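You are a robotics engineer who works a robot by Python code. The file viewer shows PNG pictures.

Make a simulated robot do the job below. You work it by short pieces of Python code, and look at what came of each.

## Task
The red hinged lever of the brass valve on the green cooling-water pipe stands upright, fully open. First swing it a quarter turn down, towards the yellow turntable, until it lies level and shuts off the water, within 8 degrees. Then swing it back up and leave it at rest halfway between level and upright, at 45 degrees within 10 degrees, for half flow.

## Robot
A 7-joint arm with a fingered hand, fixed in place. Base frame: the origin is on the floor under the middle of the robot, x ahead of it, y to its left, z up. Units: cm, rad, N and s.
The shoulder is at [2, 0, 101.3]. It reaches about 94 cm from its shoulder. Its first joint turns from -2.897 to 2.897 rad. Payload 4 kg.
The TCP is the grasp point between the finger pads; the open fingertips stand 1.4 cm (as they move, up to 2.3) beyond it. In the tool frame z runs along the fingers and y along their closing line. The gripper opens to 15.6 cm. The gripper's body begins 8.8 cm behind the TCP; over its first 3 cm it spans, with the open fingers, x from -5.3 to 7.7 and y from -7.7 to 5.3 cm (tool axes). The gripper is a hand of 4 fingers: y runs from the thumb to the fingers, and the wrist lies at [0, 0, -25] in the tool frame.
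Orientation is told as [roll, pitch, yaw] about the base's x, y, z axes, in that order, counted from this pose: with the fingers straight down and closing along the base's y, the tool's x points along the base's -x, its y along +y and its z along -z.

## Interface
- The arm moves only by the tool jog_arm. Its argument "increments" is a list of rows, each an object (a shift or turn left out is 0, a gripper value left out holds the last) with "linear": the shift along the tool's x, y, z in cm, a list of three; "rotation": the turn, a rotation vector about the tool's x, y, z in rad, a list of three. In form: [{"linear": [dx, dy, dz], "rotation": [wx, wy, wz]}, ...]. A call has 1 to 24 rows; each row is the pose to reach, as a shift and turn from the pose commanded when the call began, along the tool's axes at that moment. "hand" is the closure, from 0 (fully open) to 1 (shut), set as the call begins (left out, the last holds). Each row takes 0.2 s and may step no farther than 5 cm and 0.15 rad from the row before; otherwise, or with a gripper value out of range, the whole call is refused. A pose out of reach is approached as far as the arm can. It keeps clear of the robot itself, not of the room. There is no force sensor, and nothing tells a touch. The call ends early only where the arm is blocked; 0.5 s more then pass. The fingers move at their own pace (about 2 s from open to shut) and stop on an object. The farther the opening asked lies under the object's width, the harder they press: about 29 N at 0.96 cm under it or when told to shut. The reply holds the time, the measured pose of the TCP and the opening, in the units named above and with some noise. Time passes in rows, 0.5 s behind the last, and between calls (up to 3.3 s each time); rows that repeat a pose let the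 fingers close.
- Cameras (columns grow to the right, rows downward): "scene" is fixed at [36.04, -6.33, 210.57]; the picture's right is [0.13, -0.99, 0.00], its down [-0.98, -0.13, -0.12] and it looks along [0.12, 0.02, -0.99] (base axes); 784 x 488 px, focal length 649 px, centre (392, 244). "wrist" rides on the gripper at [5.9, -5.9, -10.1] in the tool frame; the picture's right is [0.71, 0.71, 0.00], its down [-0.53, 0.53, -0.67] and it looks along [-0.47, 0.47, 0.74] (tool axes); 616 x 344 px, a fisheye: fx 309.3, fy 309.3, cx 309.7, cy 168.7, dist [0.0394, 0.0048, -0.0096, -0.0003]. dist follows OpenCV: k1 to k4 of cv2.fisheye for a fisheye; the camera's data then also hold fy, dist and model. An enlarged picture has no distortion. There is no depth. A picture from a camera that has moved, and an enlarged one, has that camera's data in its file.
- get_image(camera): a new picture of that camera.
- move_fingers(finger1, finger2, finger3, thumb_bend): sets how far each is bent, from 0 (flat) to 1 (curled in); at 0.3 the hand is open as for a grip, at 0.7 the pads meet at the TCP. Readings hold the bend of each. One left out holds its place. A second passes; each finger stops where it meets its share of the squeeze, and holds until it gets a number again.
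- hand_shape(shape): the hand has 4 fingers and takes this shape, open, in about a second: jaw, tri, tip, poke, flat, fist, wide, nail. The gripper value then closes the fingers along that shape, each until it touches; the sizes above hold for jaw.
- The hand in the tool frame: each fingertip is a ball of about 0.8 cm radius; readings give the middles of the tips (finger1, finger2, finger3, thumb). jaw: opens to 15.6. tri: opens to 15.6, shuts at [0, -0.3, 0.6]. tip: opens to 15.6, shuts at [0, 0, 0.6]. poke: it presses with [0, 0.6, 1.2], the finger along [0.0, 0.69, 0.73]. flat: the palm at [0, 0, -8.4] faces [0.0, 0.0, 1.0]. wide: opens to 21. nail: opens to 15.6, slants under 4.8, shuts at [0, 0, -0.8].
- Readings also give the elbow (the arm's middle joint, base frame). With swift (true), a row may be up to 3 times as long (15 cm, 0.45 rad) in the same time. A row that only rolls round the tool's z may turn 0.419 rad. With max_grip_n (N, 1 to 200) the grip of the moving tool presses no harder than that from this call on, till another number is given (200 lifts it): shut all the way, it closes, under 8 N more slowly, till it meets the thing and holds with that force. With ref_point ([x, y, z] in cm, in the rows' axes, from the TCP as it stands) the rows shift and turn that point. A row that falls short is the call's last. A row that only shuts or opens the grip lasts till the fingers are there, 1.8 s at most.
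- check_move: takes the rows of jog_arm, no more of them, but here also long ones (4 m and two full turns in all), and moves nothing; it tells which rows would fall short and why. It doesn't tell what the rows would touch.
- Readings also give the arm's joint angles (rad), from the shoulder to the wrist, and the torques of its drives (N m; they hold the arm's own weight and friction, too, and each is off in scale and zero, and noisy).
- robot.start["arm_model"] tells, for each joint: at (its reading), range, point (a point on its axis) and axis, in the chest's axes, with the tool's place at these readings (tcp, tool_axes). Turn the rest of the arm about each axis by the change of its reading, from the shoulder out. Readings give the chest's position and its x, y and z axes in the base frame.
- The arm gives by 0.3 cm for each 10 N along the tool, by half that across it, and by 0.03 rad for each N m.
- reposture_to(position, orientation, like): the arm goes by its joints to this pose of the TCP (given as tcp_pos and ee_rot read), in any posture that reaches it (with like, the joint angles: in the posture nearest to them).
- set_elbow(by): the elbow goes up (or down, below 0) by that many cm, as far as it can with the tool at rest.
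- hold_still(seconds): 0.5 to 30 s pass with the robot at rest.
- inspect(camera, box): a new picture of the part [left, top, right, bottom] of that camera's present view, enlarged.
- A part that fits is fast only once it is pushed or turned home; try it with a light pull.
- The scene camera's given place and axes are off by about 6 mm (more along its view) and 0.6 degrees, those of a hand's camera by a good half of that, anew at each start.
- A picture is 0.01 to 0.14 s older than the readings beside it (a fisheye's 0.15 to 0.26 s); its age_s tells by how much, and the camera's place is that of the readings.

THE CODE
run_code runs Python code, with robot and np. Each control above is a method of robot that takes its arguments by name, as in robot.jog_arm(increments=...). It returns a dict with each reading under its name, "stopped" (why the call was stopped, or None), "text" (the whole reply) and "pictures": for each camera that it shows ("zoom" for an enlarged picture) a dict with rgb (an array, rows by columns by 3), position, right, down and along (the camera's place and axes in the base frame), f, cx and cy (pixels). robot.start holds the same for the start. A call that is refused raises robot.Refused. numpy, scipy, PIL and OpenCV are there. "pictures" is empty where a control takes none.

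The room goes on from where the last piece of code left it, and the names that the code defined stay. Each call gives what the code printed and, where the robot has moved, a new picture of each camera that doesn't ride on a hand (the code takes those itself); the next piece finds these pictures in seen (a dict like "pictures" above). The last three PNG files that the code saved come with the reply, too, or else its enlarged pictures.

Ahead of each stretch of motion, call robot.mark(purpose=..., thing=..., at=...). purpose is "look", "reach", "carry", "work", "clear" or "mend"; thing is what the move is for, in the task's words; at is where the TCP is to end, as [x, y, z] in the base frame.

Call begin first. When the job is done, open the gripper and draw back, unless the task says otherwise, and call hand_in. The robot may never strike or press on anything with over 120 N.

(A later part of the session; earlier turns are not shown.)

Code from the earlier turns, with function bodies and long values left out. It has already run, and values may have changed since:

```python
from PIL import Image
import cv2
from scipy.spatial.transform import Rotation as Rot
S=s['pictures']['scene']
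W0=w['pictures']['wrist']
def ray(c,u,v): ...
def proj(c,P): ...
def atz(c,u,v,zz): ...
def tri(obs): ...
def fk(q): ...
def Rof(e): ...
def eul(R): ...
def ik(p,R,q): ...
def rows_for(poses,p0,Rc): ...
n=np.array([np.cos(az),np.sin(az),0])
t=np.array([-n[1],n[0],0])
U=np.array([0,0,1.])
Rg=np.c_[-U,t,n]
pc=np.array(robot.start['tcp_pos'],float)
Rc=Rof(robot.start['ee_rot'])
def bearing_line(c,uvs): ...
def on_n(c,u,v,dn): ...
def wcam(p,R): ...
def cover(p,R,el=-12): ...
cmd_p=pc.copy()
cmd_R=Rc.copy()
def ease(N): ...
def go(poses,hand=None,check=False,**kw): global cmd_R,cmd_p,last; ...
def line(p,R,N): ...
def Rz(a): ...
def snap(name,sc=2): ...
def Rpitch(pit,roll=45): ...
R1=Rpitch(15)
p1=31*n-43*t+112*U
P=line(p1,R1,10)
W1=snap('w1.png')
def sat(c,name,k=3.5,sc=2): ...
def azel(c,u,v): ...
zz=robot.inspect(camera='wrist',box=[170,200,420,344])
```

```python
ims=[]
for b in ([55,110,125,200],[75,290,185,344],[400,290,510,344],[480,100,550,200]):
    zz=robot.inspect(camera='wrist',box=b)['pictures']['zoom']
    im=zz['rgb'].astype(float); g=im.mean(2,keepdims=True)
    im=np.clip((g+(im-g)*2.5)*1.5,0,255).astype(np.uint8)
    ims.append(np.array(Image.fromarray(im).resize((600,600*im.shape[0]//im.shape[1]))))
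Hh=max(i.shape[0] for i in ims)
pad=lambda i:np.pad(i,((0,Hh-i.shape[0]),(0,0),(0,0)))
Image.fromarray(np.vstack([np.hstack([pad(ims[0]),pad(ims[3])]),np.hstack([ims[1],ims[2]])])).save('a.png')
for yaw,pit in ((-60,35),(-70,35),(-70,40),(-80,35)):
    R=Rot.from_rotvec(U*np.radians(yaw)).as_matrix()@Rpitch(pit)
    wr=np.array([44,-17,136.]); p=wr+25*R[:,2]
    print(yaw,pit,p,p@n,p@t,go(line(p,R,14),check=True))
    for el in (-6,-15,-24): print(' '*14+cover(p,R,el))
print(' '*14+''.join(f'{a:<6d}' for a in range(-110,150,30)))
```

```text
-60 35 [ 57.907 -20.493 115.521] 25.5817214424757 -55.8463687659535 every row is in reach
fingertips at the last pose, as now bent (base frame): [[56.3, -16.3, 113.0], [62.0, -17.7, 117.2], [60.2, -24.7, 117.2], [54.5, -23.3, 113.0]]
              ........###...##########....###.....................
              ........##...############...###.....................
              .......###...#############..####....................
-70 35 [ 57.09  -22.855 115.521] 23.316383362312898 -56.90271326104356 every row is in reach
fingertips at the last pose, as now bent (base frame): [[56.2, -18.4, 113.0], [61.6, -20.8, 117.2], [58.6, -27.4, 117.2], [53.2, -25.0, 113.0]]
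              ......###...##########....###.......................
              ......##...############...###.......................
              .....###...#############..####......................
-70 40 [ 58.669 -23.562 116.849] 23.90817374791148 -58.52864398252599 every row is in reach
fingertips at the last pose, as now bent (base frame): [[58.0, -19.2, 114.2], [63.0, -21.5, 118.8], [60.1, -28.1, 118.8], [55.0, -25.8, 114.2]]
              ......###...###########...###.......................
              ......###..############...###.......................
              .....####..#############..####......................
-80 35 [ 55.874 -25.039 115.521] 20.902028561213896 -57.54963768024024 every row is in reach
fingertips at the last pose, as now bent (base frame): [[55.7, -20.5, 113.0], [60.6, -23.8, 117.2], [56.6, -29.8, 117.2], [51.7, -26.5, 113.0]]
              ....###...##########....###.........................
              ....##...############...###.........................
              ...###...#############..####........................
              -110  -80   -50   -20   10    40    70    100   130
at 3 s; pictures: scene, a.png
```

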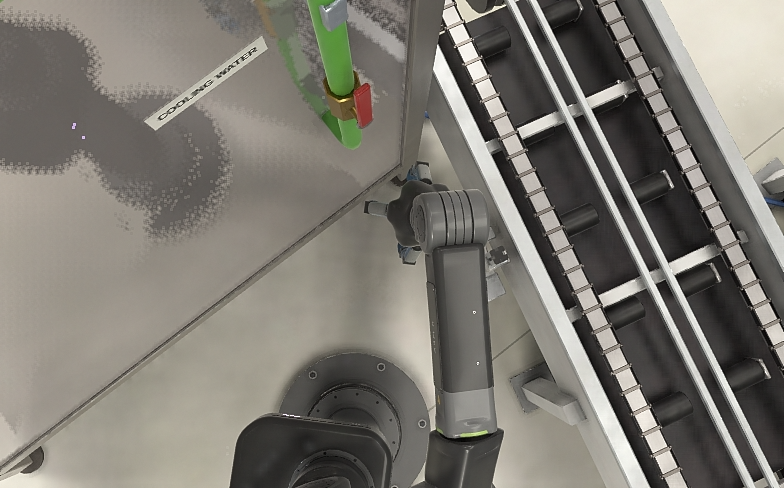

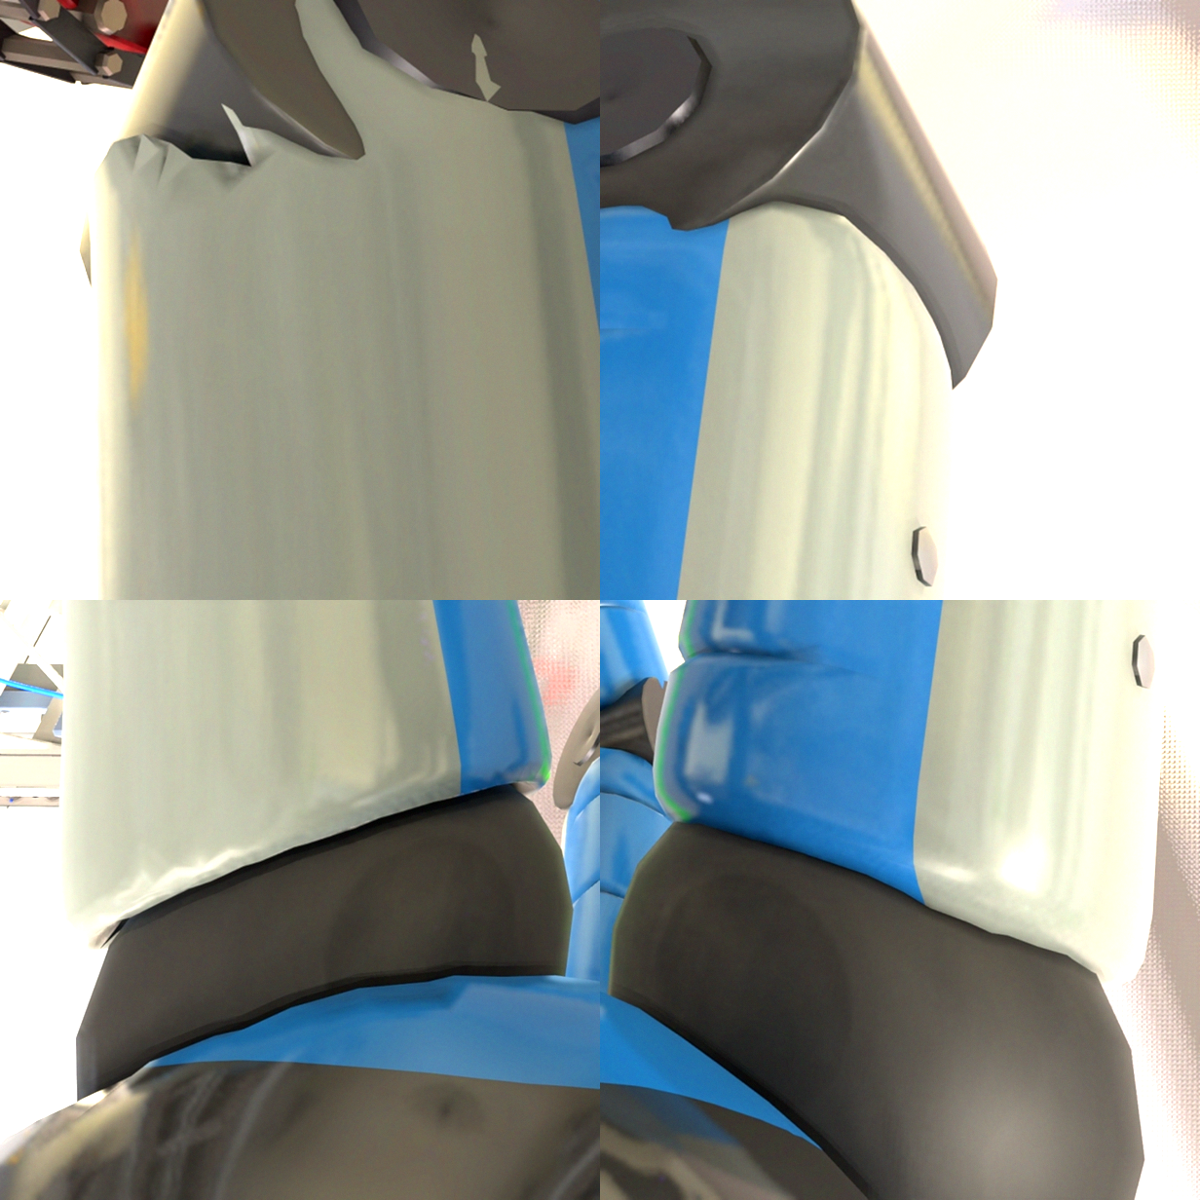

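```python
R2=Rot.from_rotvec(U*np.radians(-68)).as_matrix()@Rpitch(35)
p2=np.array([43,-18,136.])+25*R2[:,2]
P=line(p2,R2,14)
print(go(P,check=True))
robot.mark(purpose='look',thing='yellow turntable',at=p2.tolist())
go(P)
W2=snap('w2.png')
```

```text
every row is in reach
fingertips at the last pose, as now bent (base frame): [[55.2, -19.0, 113.0], [60.7, -21.2, 117.2], [58.0, -27.9, 117.2], [52.5, -25.7, 113.0]]
t: 5.8
tcp_pos: [56.31, -23.3, 115.59]
ee_rot: [0.463, -0.417, -1.272]
gripper_width: 8.59
shape: jaw
bend: [0.48, 0.48, 0.48, 0.48]
fingertips: [[5.15, 0.08, 0.59], [-0.04, 5.05, 0.65], [-5.12, -0.06, 0.61], [-0.04, -5.13, 0.61]]
joint angles: [1.482, 0.463, 1.477, 1.449, 2.464, -1.063, 2.744]
joint torques: [1.22, -9.17, 3.98, -6.37, -0.07, 0.29, -0.03]
elbow: [7.08, -14.56, 130.32]
joints allow a turn about the tool's z of: [0.349, -5.934]
chest position: [-0.03, 0.02, 101.27]
chest axes: [[1.0, 0.0, 0.0], [0.0, 1.0, 0.0], [0.0, 0.0, 1.0]]
ntz 22.45450683823092 -56.65245998764609 115.59 err [0.024 0.095 0.069] [ 0.001 -0.003 -0.   ]
at 6 s; pictures: scene, w2.png
```

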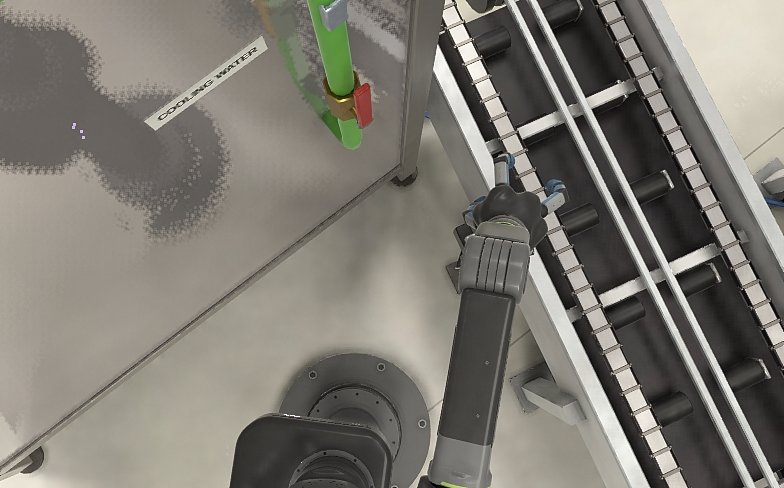

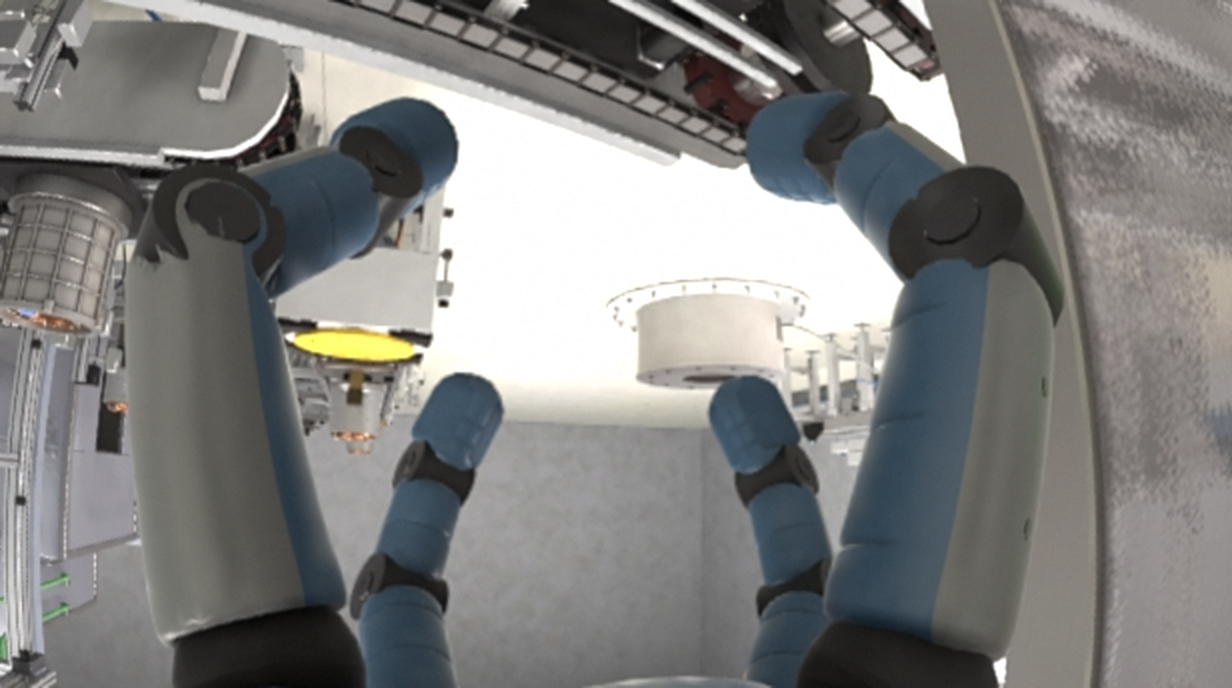

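```python
print('turntable az,el',azel(W2,177,172))
def trap(N,r=4):
    v=np.minimum(np.minimum(np.arange(1,N+1),np.arange(N,0,-1)),r+1).astype(float); return np.cumsum(v)/v.sum()
p3=33*n-44.25*t+135*U; R3=Rg@Rz(-45)
w0=cmd_p-25*cmd_R[:,2]; w1=p3-25*n
P=[]
for f in trap(24):
    R=Rot.from_rotvec(U*np.radians(-68*(1-f))).as_matrix()@Rpitch(35+55*f,45-90*f)
    P.append((w0+(w1-w0)*f+25*R[:,2],R))
print(max(np.linalg.norm(Rot.from_matrix(a[1].T@b[1]).as_rotvec()) for a,b in zip(P,P[1:])),max(p@n for p,_ in P))
c=go(P,check=True);print(c)
if c.startswith('every row'):
    robot.mark(purpose='reach',thing='red lever of the brass valve',at=p3.tolist())
    go(P)
    W3=snap('w3.png')
```

```text
turntable az,el [-47.07  -11.375]
0.13759436733402367 33.69996024227453
every row is in reach
fingertips at the last pose, as now bent (base frame): [[57.8, -9.1, 131.5], [52.6, -4.1, 131.5], [52.6, -4.1, 138.7], [57.8, -9.1, 138.7]]
t: 11.1
tcp_pos: [54.8, -7.07, 135.03]
ee_rot: [-1.571, -0.781, 2.368]
gripper_width: 8.59
shape: jaw
bend: [0.48, 0.48, 0.48, 0.48]
fingertips: [[5.15, 0.08, 0.59], [-0.04, 5.05, 0.65], [-5.12, -0.06, 0.61], [-0.04, -5.13, 0.61]]
joint angles: [1.302, 1.44, 2.386, 1.538, 2.3, -0.897, 0.4]
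joint torques: [1.14, -14.71, 7.26, 0.36, 0.35, 0.9, -0.05]
elbow: [12.98, -30.4, 108.12]
joints allow a turn about the tool's z of: [2.793, -3.491]
chest position: [-0.03, 0.02, 101.27]
chest axes: [[1.0, 0.0, 0.0], [0.0, 1.0, 0.0], [0.0, 0.0, 1.0]]
ntz 33.05886832807308 -44.2734245893304 135.03 err [0.058 0.026 0.03 ] [-0.003 -0.003 -0.004]
at 11 s; pictures: scene, w3.png
```

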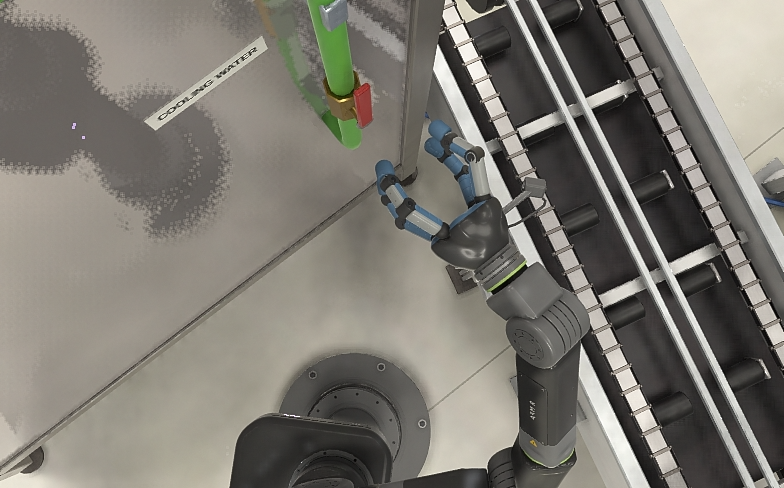

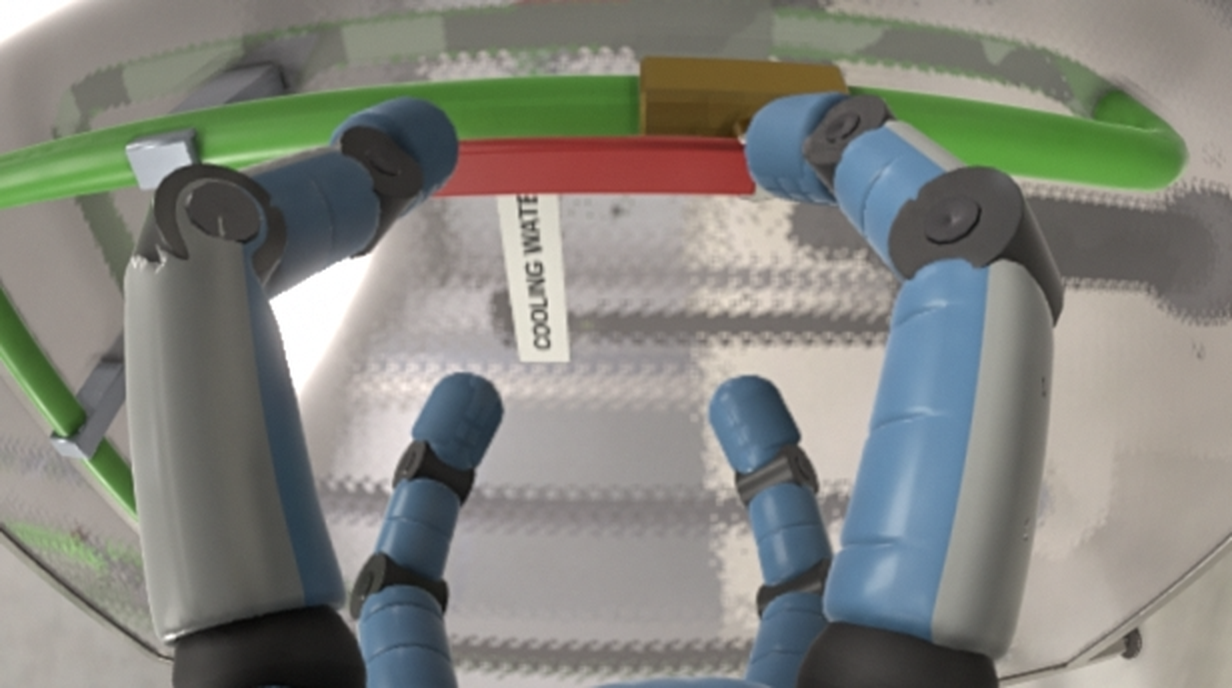

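```python
def zoom(cam,box,name=None,up=1):
    c=robot.inspect(camera=cam,box=box)['pictures']['zoom']
    if name:
        im=Image.fromarray(c['rgb']); im.resize((im.width*up,im.height*up),Image.LANCZOS).save(name)
    return c
ZW3=zoom('wrist',[300,20,440,110],'z1.png',2)
ZW3b=zoom('wrist',[190,20,440,130],'z2.png',2)
ZS3=zoom('scene',[320,66,390,136],'z3.png',2)
for c in (ZW3,ZW3b,ZS3): print(c['rgb'].shape,{k:v for k,v in c.items() if k!='rgb'})
```

```text
(616, 616, 3) {'position': array([ 53.88, -20.03, 135.07]), 'right': array([ 0.002, -0.003, -1.   ]), 'down': array([-0.999,  0.042, -0.002]), 'along': array([ 0.042,  0.999, -0.002]), 'f': 1200.0, 'cx': 40.1, 'cy': 751.2, 'age_s': 0.22}
(616, 616, 3) {'position': array([ 53.88, -20.03, 135.07]), 'right': array([ 0.002, -0.003, -1.   ]), 'down': array([-0.999,  0.042, -0.002]), 'along': array([ 0.042,  0.999, -0.002]), 'f': 672.3, 'cx': 293.3, 'cy': 534.0, 'age_s': 0.22}
(488, 784, 3) {'position': array([ 36.04,  -6.33, 210.57]), 'right': array([ 0.127, -0.992,  0.   ]), 'down': array([-0.984, -0.126, -0.123]), 'along': array([ 0.122,  0.016, -0.992]), 'f': 4521.7, 'cx': 649.9, 'cy': 1240.9, 'age_s': 0.032}
at 11 s; pictures: z1.png, z2.png, z3.png
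```

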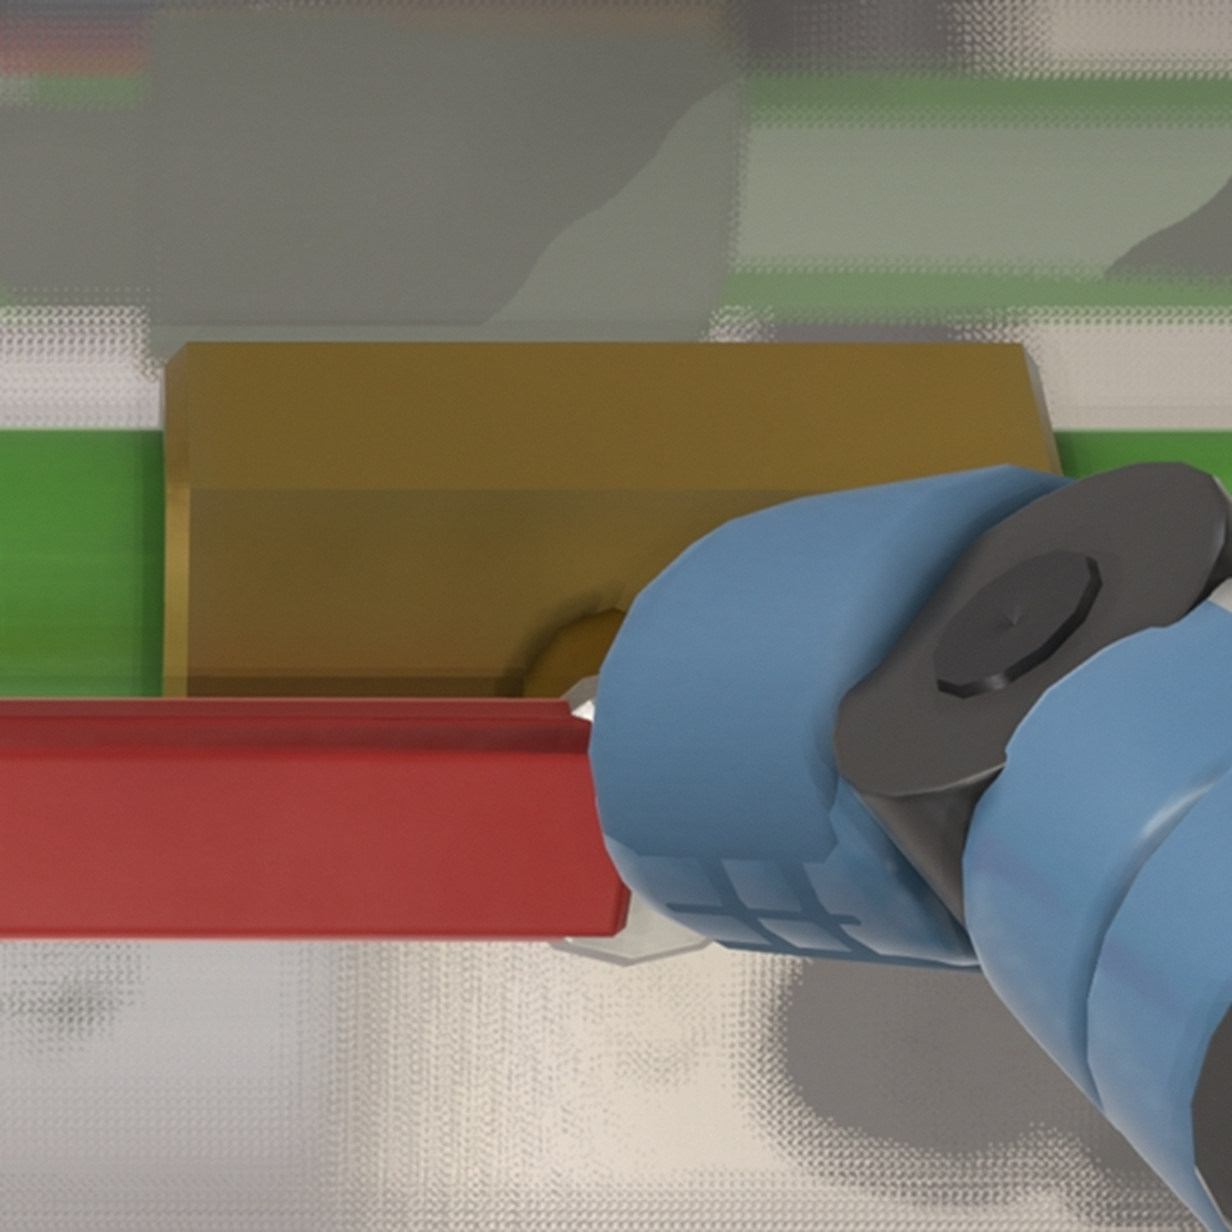

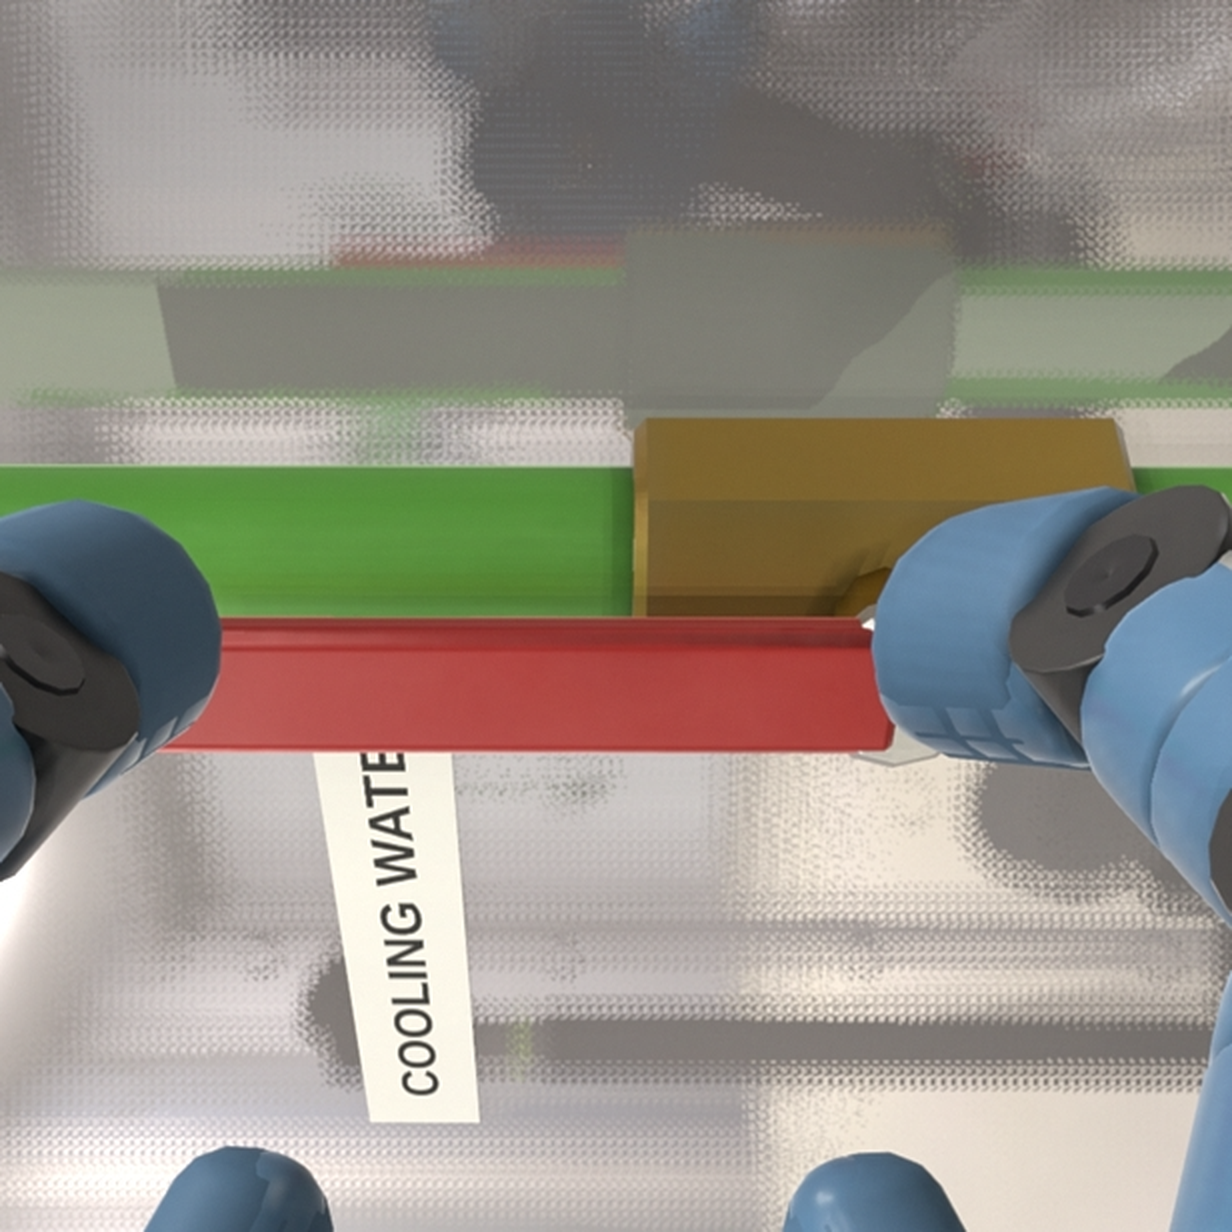

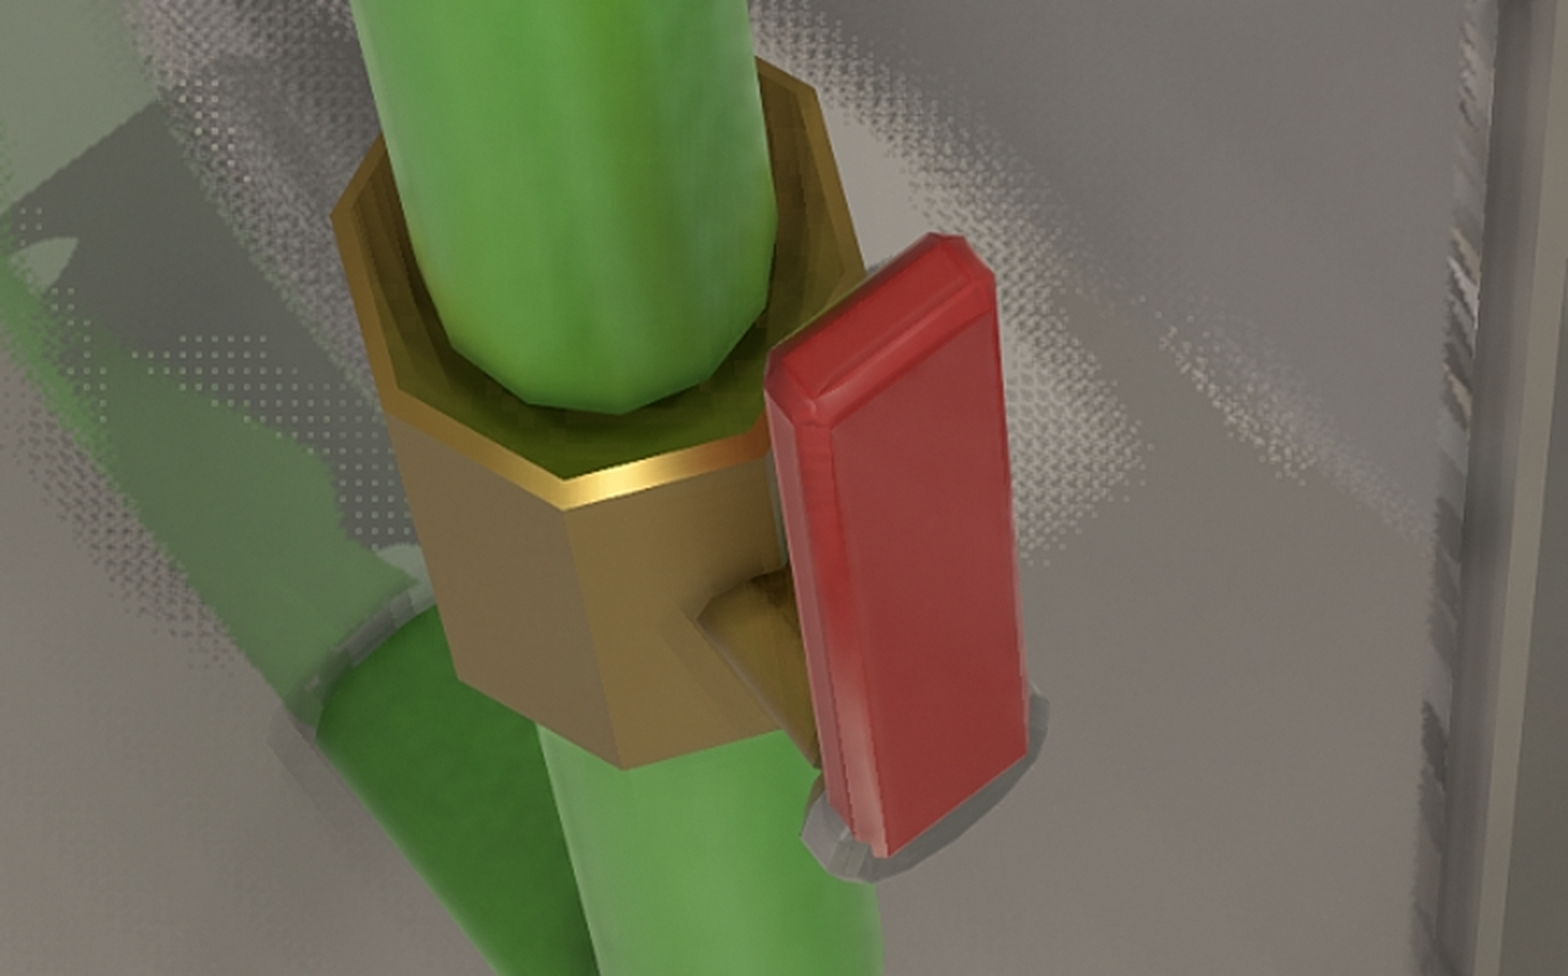

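```python
pm=np.array(last['tcp_pos']);Rm=Rof(last['ee_rot'])
tips=np.array(last['fingertips'])@Rm.T+pm
def overlay(c,pts,name,rad=0.8,up=2):
    im=cv2.resize(c['rgb'],None,fx=up,fy=up,interpolation=cv2.INTER_CUBIC).copy()
    for P_ in pts:
        u,v=proj(c,P_)[0]
        o=np.array(c['position']); d=P_-o; d/=np.linalg.norm(d); a=np.cross(d,[0.3,0.2,1]);a/=np.linalg.norm(a);b=np.cross(d,a)
        ring=proj(c,np.array([P_+rad*(a*np.cos(x)+b*np.sin(x)) for x in np.linspace(0,2*np.pi,40)]))
        cv2.polylines(im,[np.round((ring+0.5)*up).astype(np.int32)],True,(255,255,0),1)
        cv2.circle(im,(int((u+.5)*up),int((v+.5)*up)),2,(255,255,0),-1)
    Image.fromarray(im).save(name)
ZF=zoom('wrist',[170,10,440,280]); overlay(ZF,tips,'a.png')
ZSF=zoom('scene',[365,105,495,215]); overlay(ZSF,tips,'b.png')
print({k:v for k,v in ZF.items() if k!='rgb'}); print({k:v for k,v in ZSF.items() if k!='rgb'})
print((proj(ZF,tips)+.5)*2,(proj(ZSF,tips)+.5)*2)
p,e=tri([(ZS3,444,428.5),(ZW3,309,467)]);print('corner',p@n,p@t,p[2],e)
```

```text
{'position': array([ 53.88, -20.03, 135.07]), 'right': array([ 0.002, -0.003, -1.   ]), 'down': array([-0.999,  0.042, -0.002]), 'along': array([ 0.042,  0.999, -0.002]), 'f': 609.8, 'cx': 319.9, 'cy': 367.9, 'age_s': 0.22}
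{'position': array([ 36.04,  -6.33, 210.57]), 'right': array([ 0.127, -0.992,  0.   ]), 'down': array([-0.984, -0.126, -0.123]), 'along': array([ 0.122,  0.016, -0.992]), 'f': 2877.5, 'cx': 223.4, 'cy': 616.7, 'age_s': 0.032}
[[1050.193  356.822]
 [ 913.882  880.486]
 [ 359.548  882.237]
 [ 237.392  355.267]] [[842.077 432.583]
 [440.394 737.896]
 [441.027 623.081]
 [878.97  282.807]]
corner 42.17027081252786 -42.65056595642939 130.41246666608285 [np.float64(0.2633422547516942), np.float64(0.2633422547516938)]
at 11 s; pictures: a.png, b.png
```

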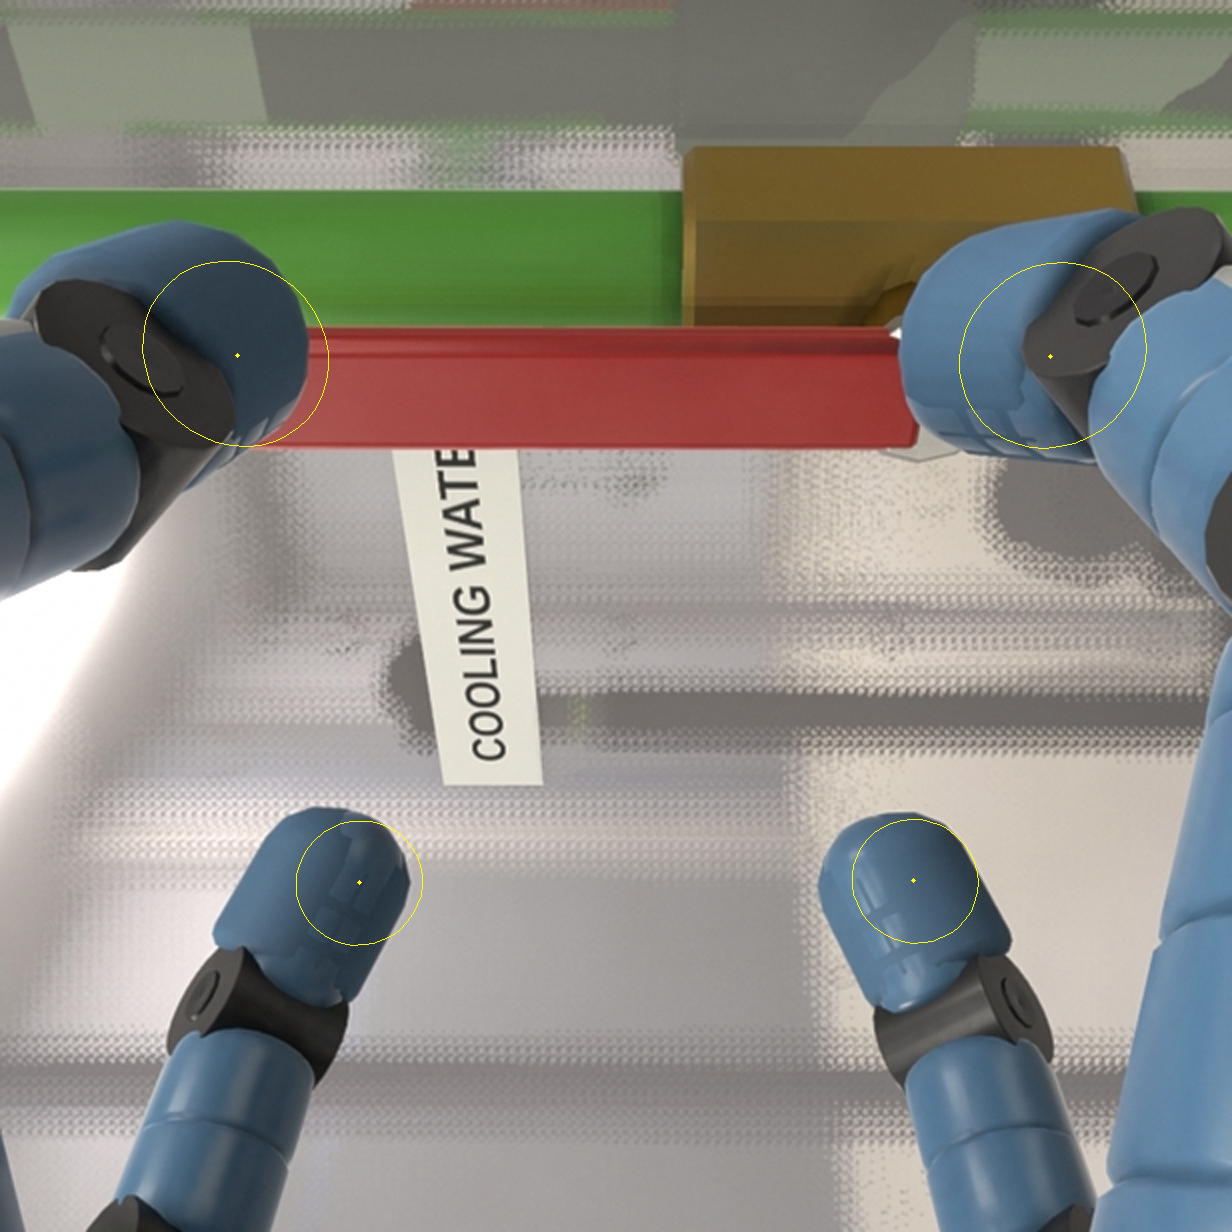

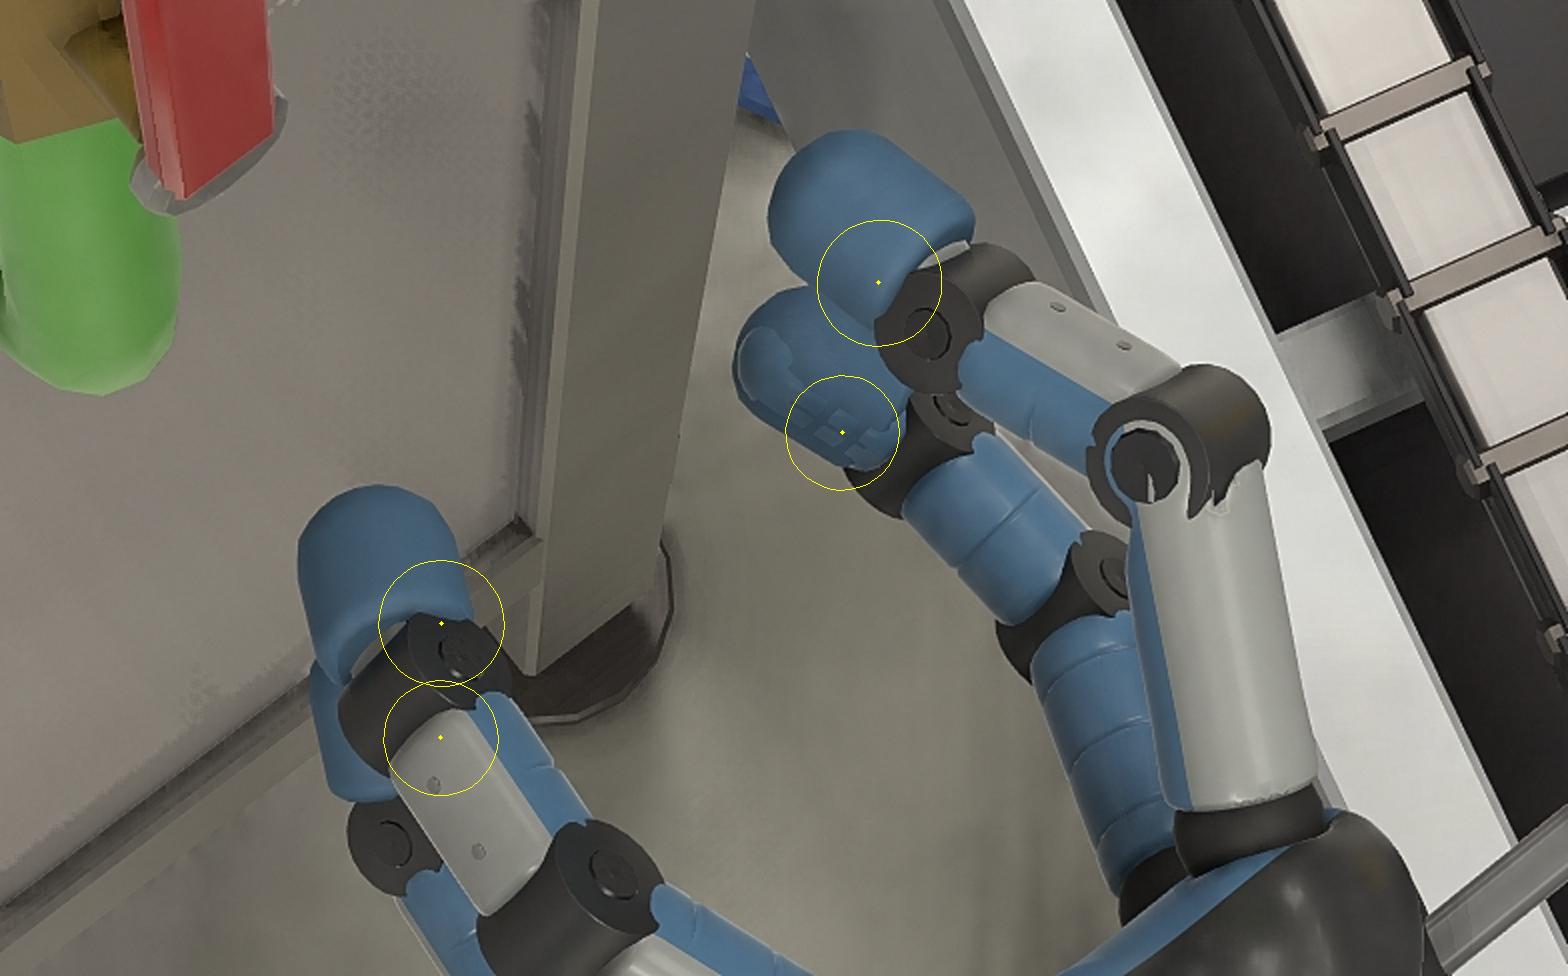

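```python
from scipy.optimize import least_squares
POSE={}
def corr(c,x,Rt=None):
    # x: shift(3), rot(3) in the camera's own axes
    M=np.array([c['right'],c['down'],c['along']]).T; u_,_,v_=np.linalg.svd(M); M=u_@v_
    d=dict(c); d['position']=np.array(c['position'])+M@x[:3]; M=M@Rot.from_rotvec(x[3:6]).as_matrix()
    d.update(right=M[:,0],down=M[:,1],along=M[:,2]); return d
def h(u,v): return np.array([u/2-0.25,v/2-0.25])
names='az pn pt pz fn wd ln br bh pr'.split()
x0=np.r_[np.zeros(12),45.9,48.2,-44.25,129.5,42.8,1.0,11,2.8,3.5,1.7]
def frame(a):
    a=np.radians(a); nn=np.array([np.cos(a),np.sin(a),0]); return nn,np.array([-nn[1],nn[0],0])
def line_res(c,A,B,uv):
    o,d=ray(c,*uv); m=np.cross(A-o,B-o); m/=np.linalg.norm(m); return d@m
extra=[]
def res(x,verbose=False):
    xw,xs=x[:6],x[6:12]; a,pn,pt,pz,fn,wd,ln,br,bh,pr=x[12:22]
    nn,tt=frame(a); C=pn*n+pt*t; O=C+pz*U; F=O+(fn-pn)*nn
    r=[xw[:3]/0.3,xw[3:]/0.005,xs[:3]/np.array([0.5,0.5,0.9]),xs[3:]/0.009]
    zf,zsf,zw,zs=corr(ZF,xw),corr(ZSF,xs),corr(ZW3,xw),corr(ZS3,xs)
    for T,uv in zip(tips,[(1012,347),(893,886),(335,882),(197,340)]): r.append((proj(zf,T)[0]-h(*uv))/4)
    for T,uv in zip(tips[[0,2,3]],[(802,358),(377,560),(845,208)]): r.append((proj(zsf,T)[0]-h(*uv))/6)
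    r.append((proj(zs,F+wd*tt)[0]-h(888,857))/2); r.append((proj(zs,F-wd*tt)[0]-h(1027,752))/2)
    r.append((proj(zs,F+wd*tt+ln*U)[0]-h(833,425))/2); r.append((proj(zs,F-wd*tt+ln*U)[0]-h(995,298))/3)
    r.append((proj(zw,F+wd*tt)[0]-h(618,932))/2)
    r.append([line_res(zw,F-wd*tt,F-wd*tt+U,h(*uv))/0.0015 for uv in [(10,757),(580,755)]])
    r.append([line_res(zw,F+wd*tt,F+wd*tt+U,h(10,934))/0.0015])
    V=lambda k,s_: O+br*(-nn*np.cos(k*np.pi/4)+tt*np.sin(k*np.pi/4))+s_*bh*U
    for k,s_,uv in [(1,1,(566,511)),(2,1,(386,412)),(3,1,(331,217)),(-2,1,(817,88)),(1,-1,(625,769)),(2,-1,(458,680))]:
        r.append((proj(zs,V(k,s_))[0]-h(*uv))/2)
    for k,s_,uv in [(-2,1,(188,343)),(-1,1,(190,488)),(-2,-1,(1023,344))]:
        r.append((proj(zw,V(k,s_))[0]-h(*uv))/2)
    # pipe silhouettes
    def sil(c,uv,sig):
        o,d=ray(c,*uv); d2=d[:2]/np.linalg.norm(d[:2]); e=C[:2]-o[:2]; return (abs(d2[0]*e[1]-d2[1]*e[0])-pr)/sig
    w0,w1_=corr(W0,xw),corr(W1,xw)
    r.append([sil(w0,uv,0.12) for uv in [(264,340),(306.5,340),(268,290),(307,290)]])
    r.append([sil(w1_,uv,0.12) for uv in [(274.5,335),(314.5,335),(277.5,250),(314.5,250)]])
    r.append([sil(zw,h(*uv),0.05) for uv in [(10,430),(1220,431)]])
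    r.append([sil(zs,h(*uv),0.06) for uv in [(351,0),(747,0),(597,970),(881,950)]])
    sc=corr(S,xs); A=atz(sc,20,458,10);B=atz(sc,335,212,10)
    r.append([(np.degrees(np.arctan2(*(B-A)[[1,0]]))+90-a)/0.3])
    for f_ in extra: r.append(f_(x))
    if verbose:
        for q in r: print(np.array(q))
    return np.concatenate([np.ravel(q) for q in r])
sol=least_squares(res,x0,loss='soft_l1'); X=sol.x
cov=np.linalg.inv(sol.jac.T@sol.jac); sd=np.sqrt(np.diag(cov))
print(X[:6],X[6:12]); 
for k,v,e in zip(names,X[12:],sd[12:]): print(k,round(v,2),round(e,2))
res(X,True);
```

```text
[ 0.343  0.032  0.09   0.001 -0.    -0.001] [ 0.012  0.025  1.325 -0.009  0.008  0.008]
az 45.03 0.41
pn 45.89 0.19
pt -43.78 0.07
pz 130.09 0.1
fn 41.06 0.14
wd 0.78 0.02
ln 11.47 0.21
br 2.36 0.03
bh 3.69 0.05
pr 1.54 0.03
[1.143 0.108 0.299]
[ 0.26  -0.035 -0.183]
[0.023 0.051 1.472]
[-1.034  0.849  0.852]
[0.417 0.58 ]
[-0.547 -0.736]
[-0.501 -0.078]
[-0.092  1.175]
[-0.397  0.147]
[ 1.133 -0.395]
[-0.891 -0.24 ]
[ 0.479 -0.067]
[0.071 0.026]
[-0.018 -0.421]
[-0.377  0.734]
[5.401 0.795]
[-1.188 -0.106]
[-0.321]
[0.144 0.111]
[-0.253  0.009]
[-0.084  0.166]
[-0.161 -0.188]
[-0.112  0.332]
[ 0.132 -0.2  ]
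[-0.476 -0.305]
[-0.1    0.503]
[-0.693  0.357]
[-1.591  0.191 -1.505  0.248]
[ 1.383 -1.283  1.47  -0.99 ]
[-0.528  0.18 ]
[0.407 0.061 0.248 0.228]
[1.198]
at 11 s; pictures: none, as the robot has not moved
```

```python
nn,tt=frame(45.3)
C=X[13]*n+X[14]*t; O=C+X[15]*U
F=O+(X[16]-X[13])*nn
Rg2=np.c_[-U,tt,nn]
p4=F+8.2*U-3.0*nn; R4=Rg2@Rz(-45)
print(F,p4)
P=line(p4,R4,6)
robot.mark(purpose='reach',thing='red lever of the brass valve',at=p4.tolist())
go(P)
W4=snap('w4.png')
ZW4=zoom('wrist',[200,60,500,260],'z1.png',2)
ZS4=zoom('scene',[320,66,440,166],'z2.png',2)
```

```text
[ 59.98   -0.945 130.086] [ 57.87   -3.077 138.286]
t: 12.7
tcp_pos: [57.96, -3.05, 138.45]
ee_rot: [-1.569, -0.782, 2.358]
gripper_width: 8.59
shape: jaw
bend: [0.48, 0.48, 0.48, 0.48]
fingertips: [[5.15, 0.08, 0.59], [-0.04, 5.05, 0.65], [-5.12, -0.06, 0.61], [-0.04, -5.13, 0.61]]
joint angles: [1.192, 1.319, 2.351, 1.422, 2.278, -0.857, 0.442]
joint torques: [1.11, -15.31, 6.89, 0.22, 0.29, 0.89, -0.01]
elbow: [16.13, -27.68, 112.08]
joints allow a turn about the tool's z of: [2.793, -3.491]
chest position: [-0.03, 0.02, 101.27]
chest axes: [[1.0, 0.0, 0.0], [0.0, 1.0, 0.0], [0.0, 0.0, 1.0]]
ntz 38.14482048231281 -43.745134247960976 138.45 err [0.09  0.027 0.164] [-0.003 -0.002 -0.002]
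at 13 s; pictures: scene, w4.png, z1.png, z2.png
```

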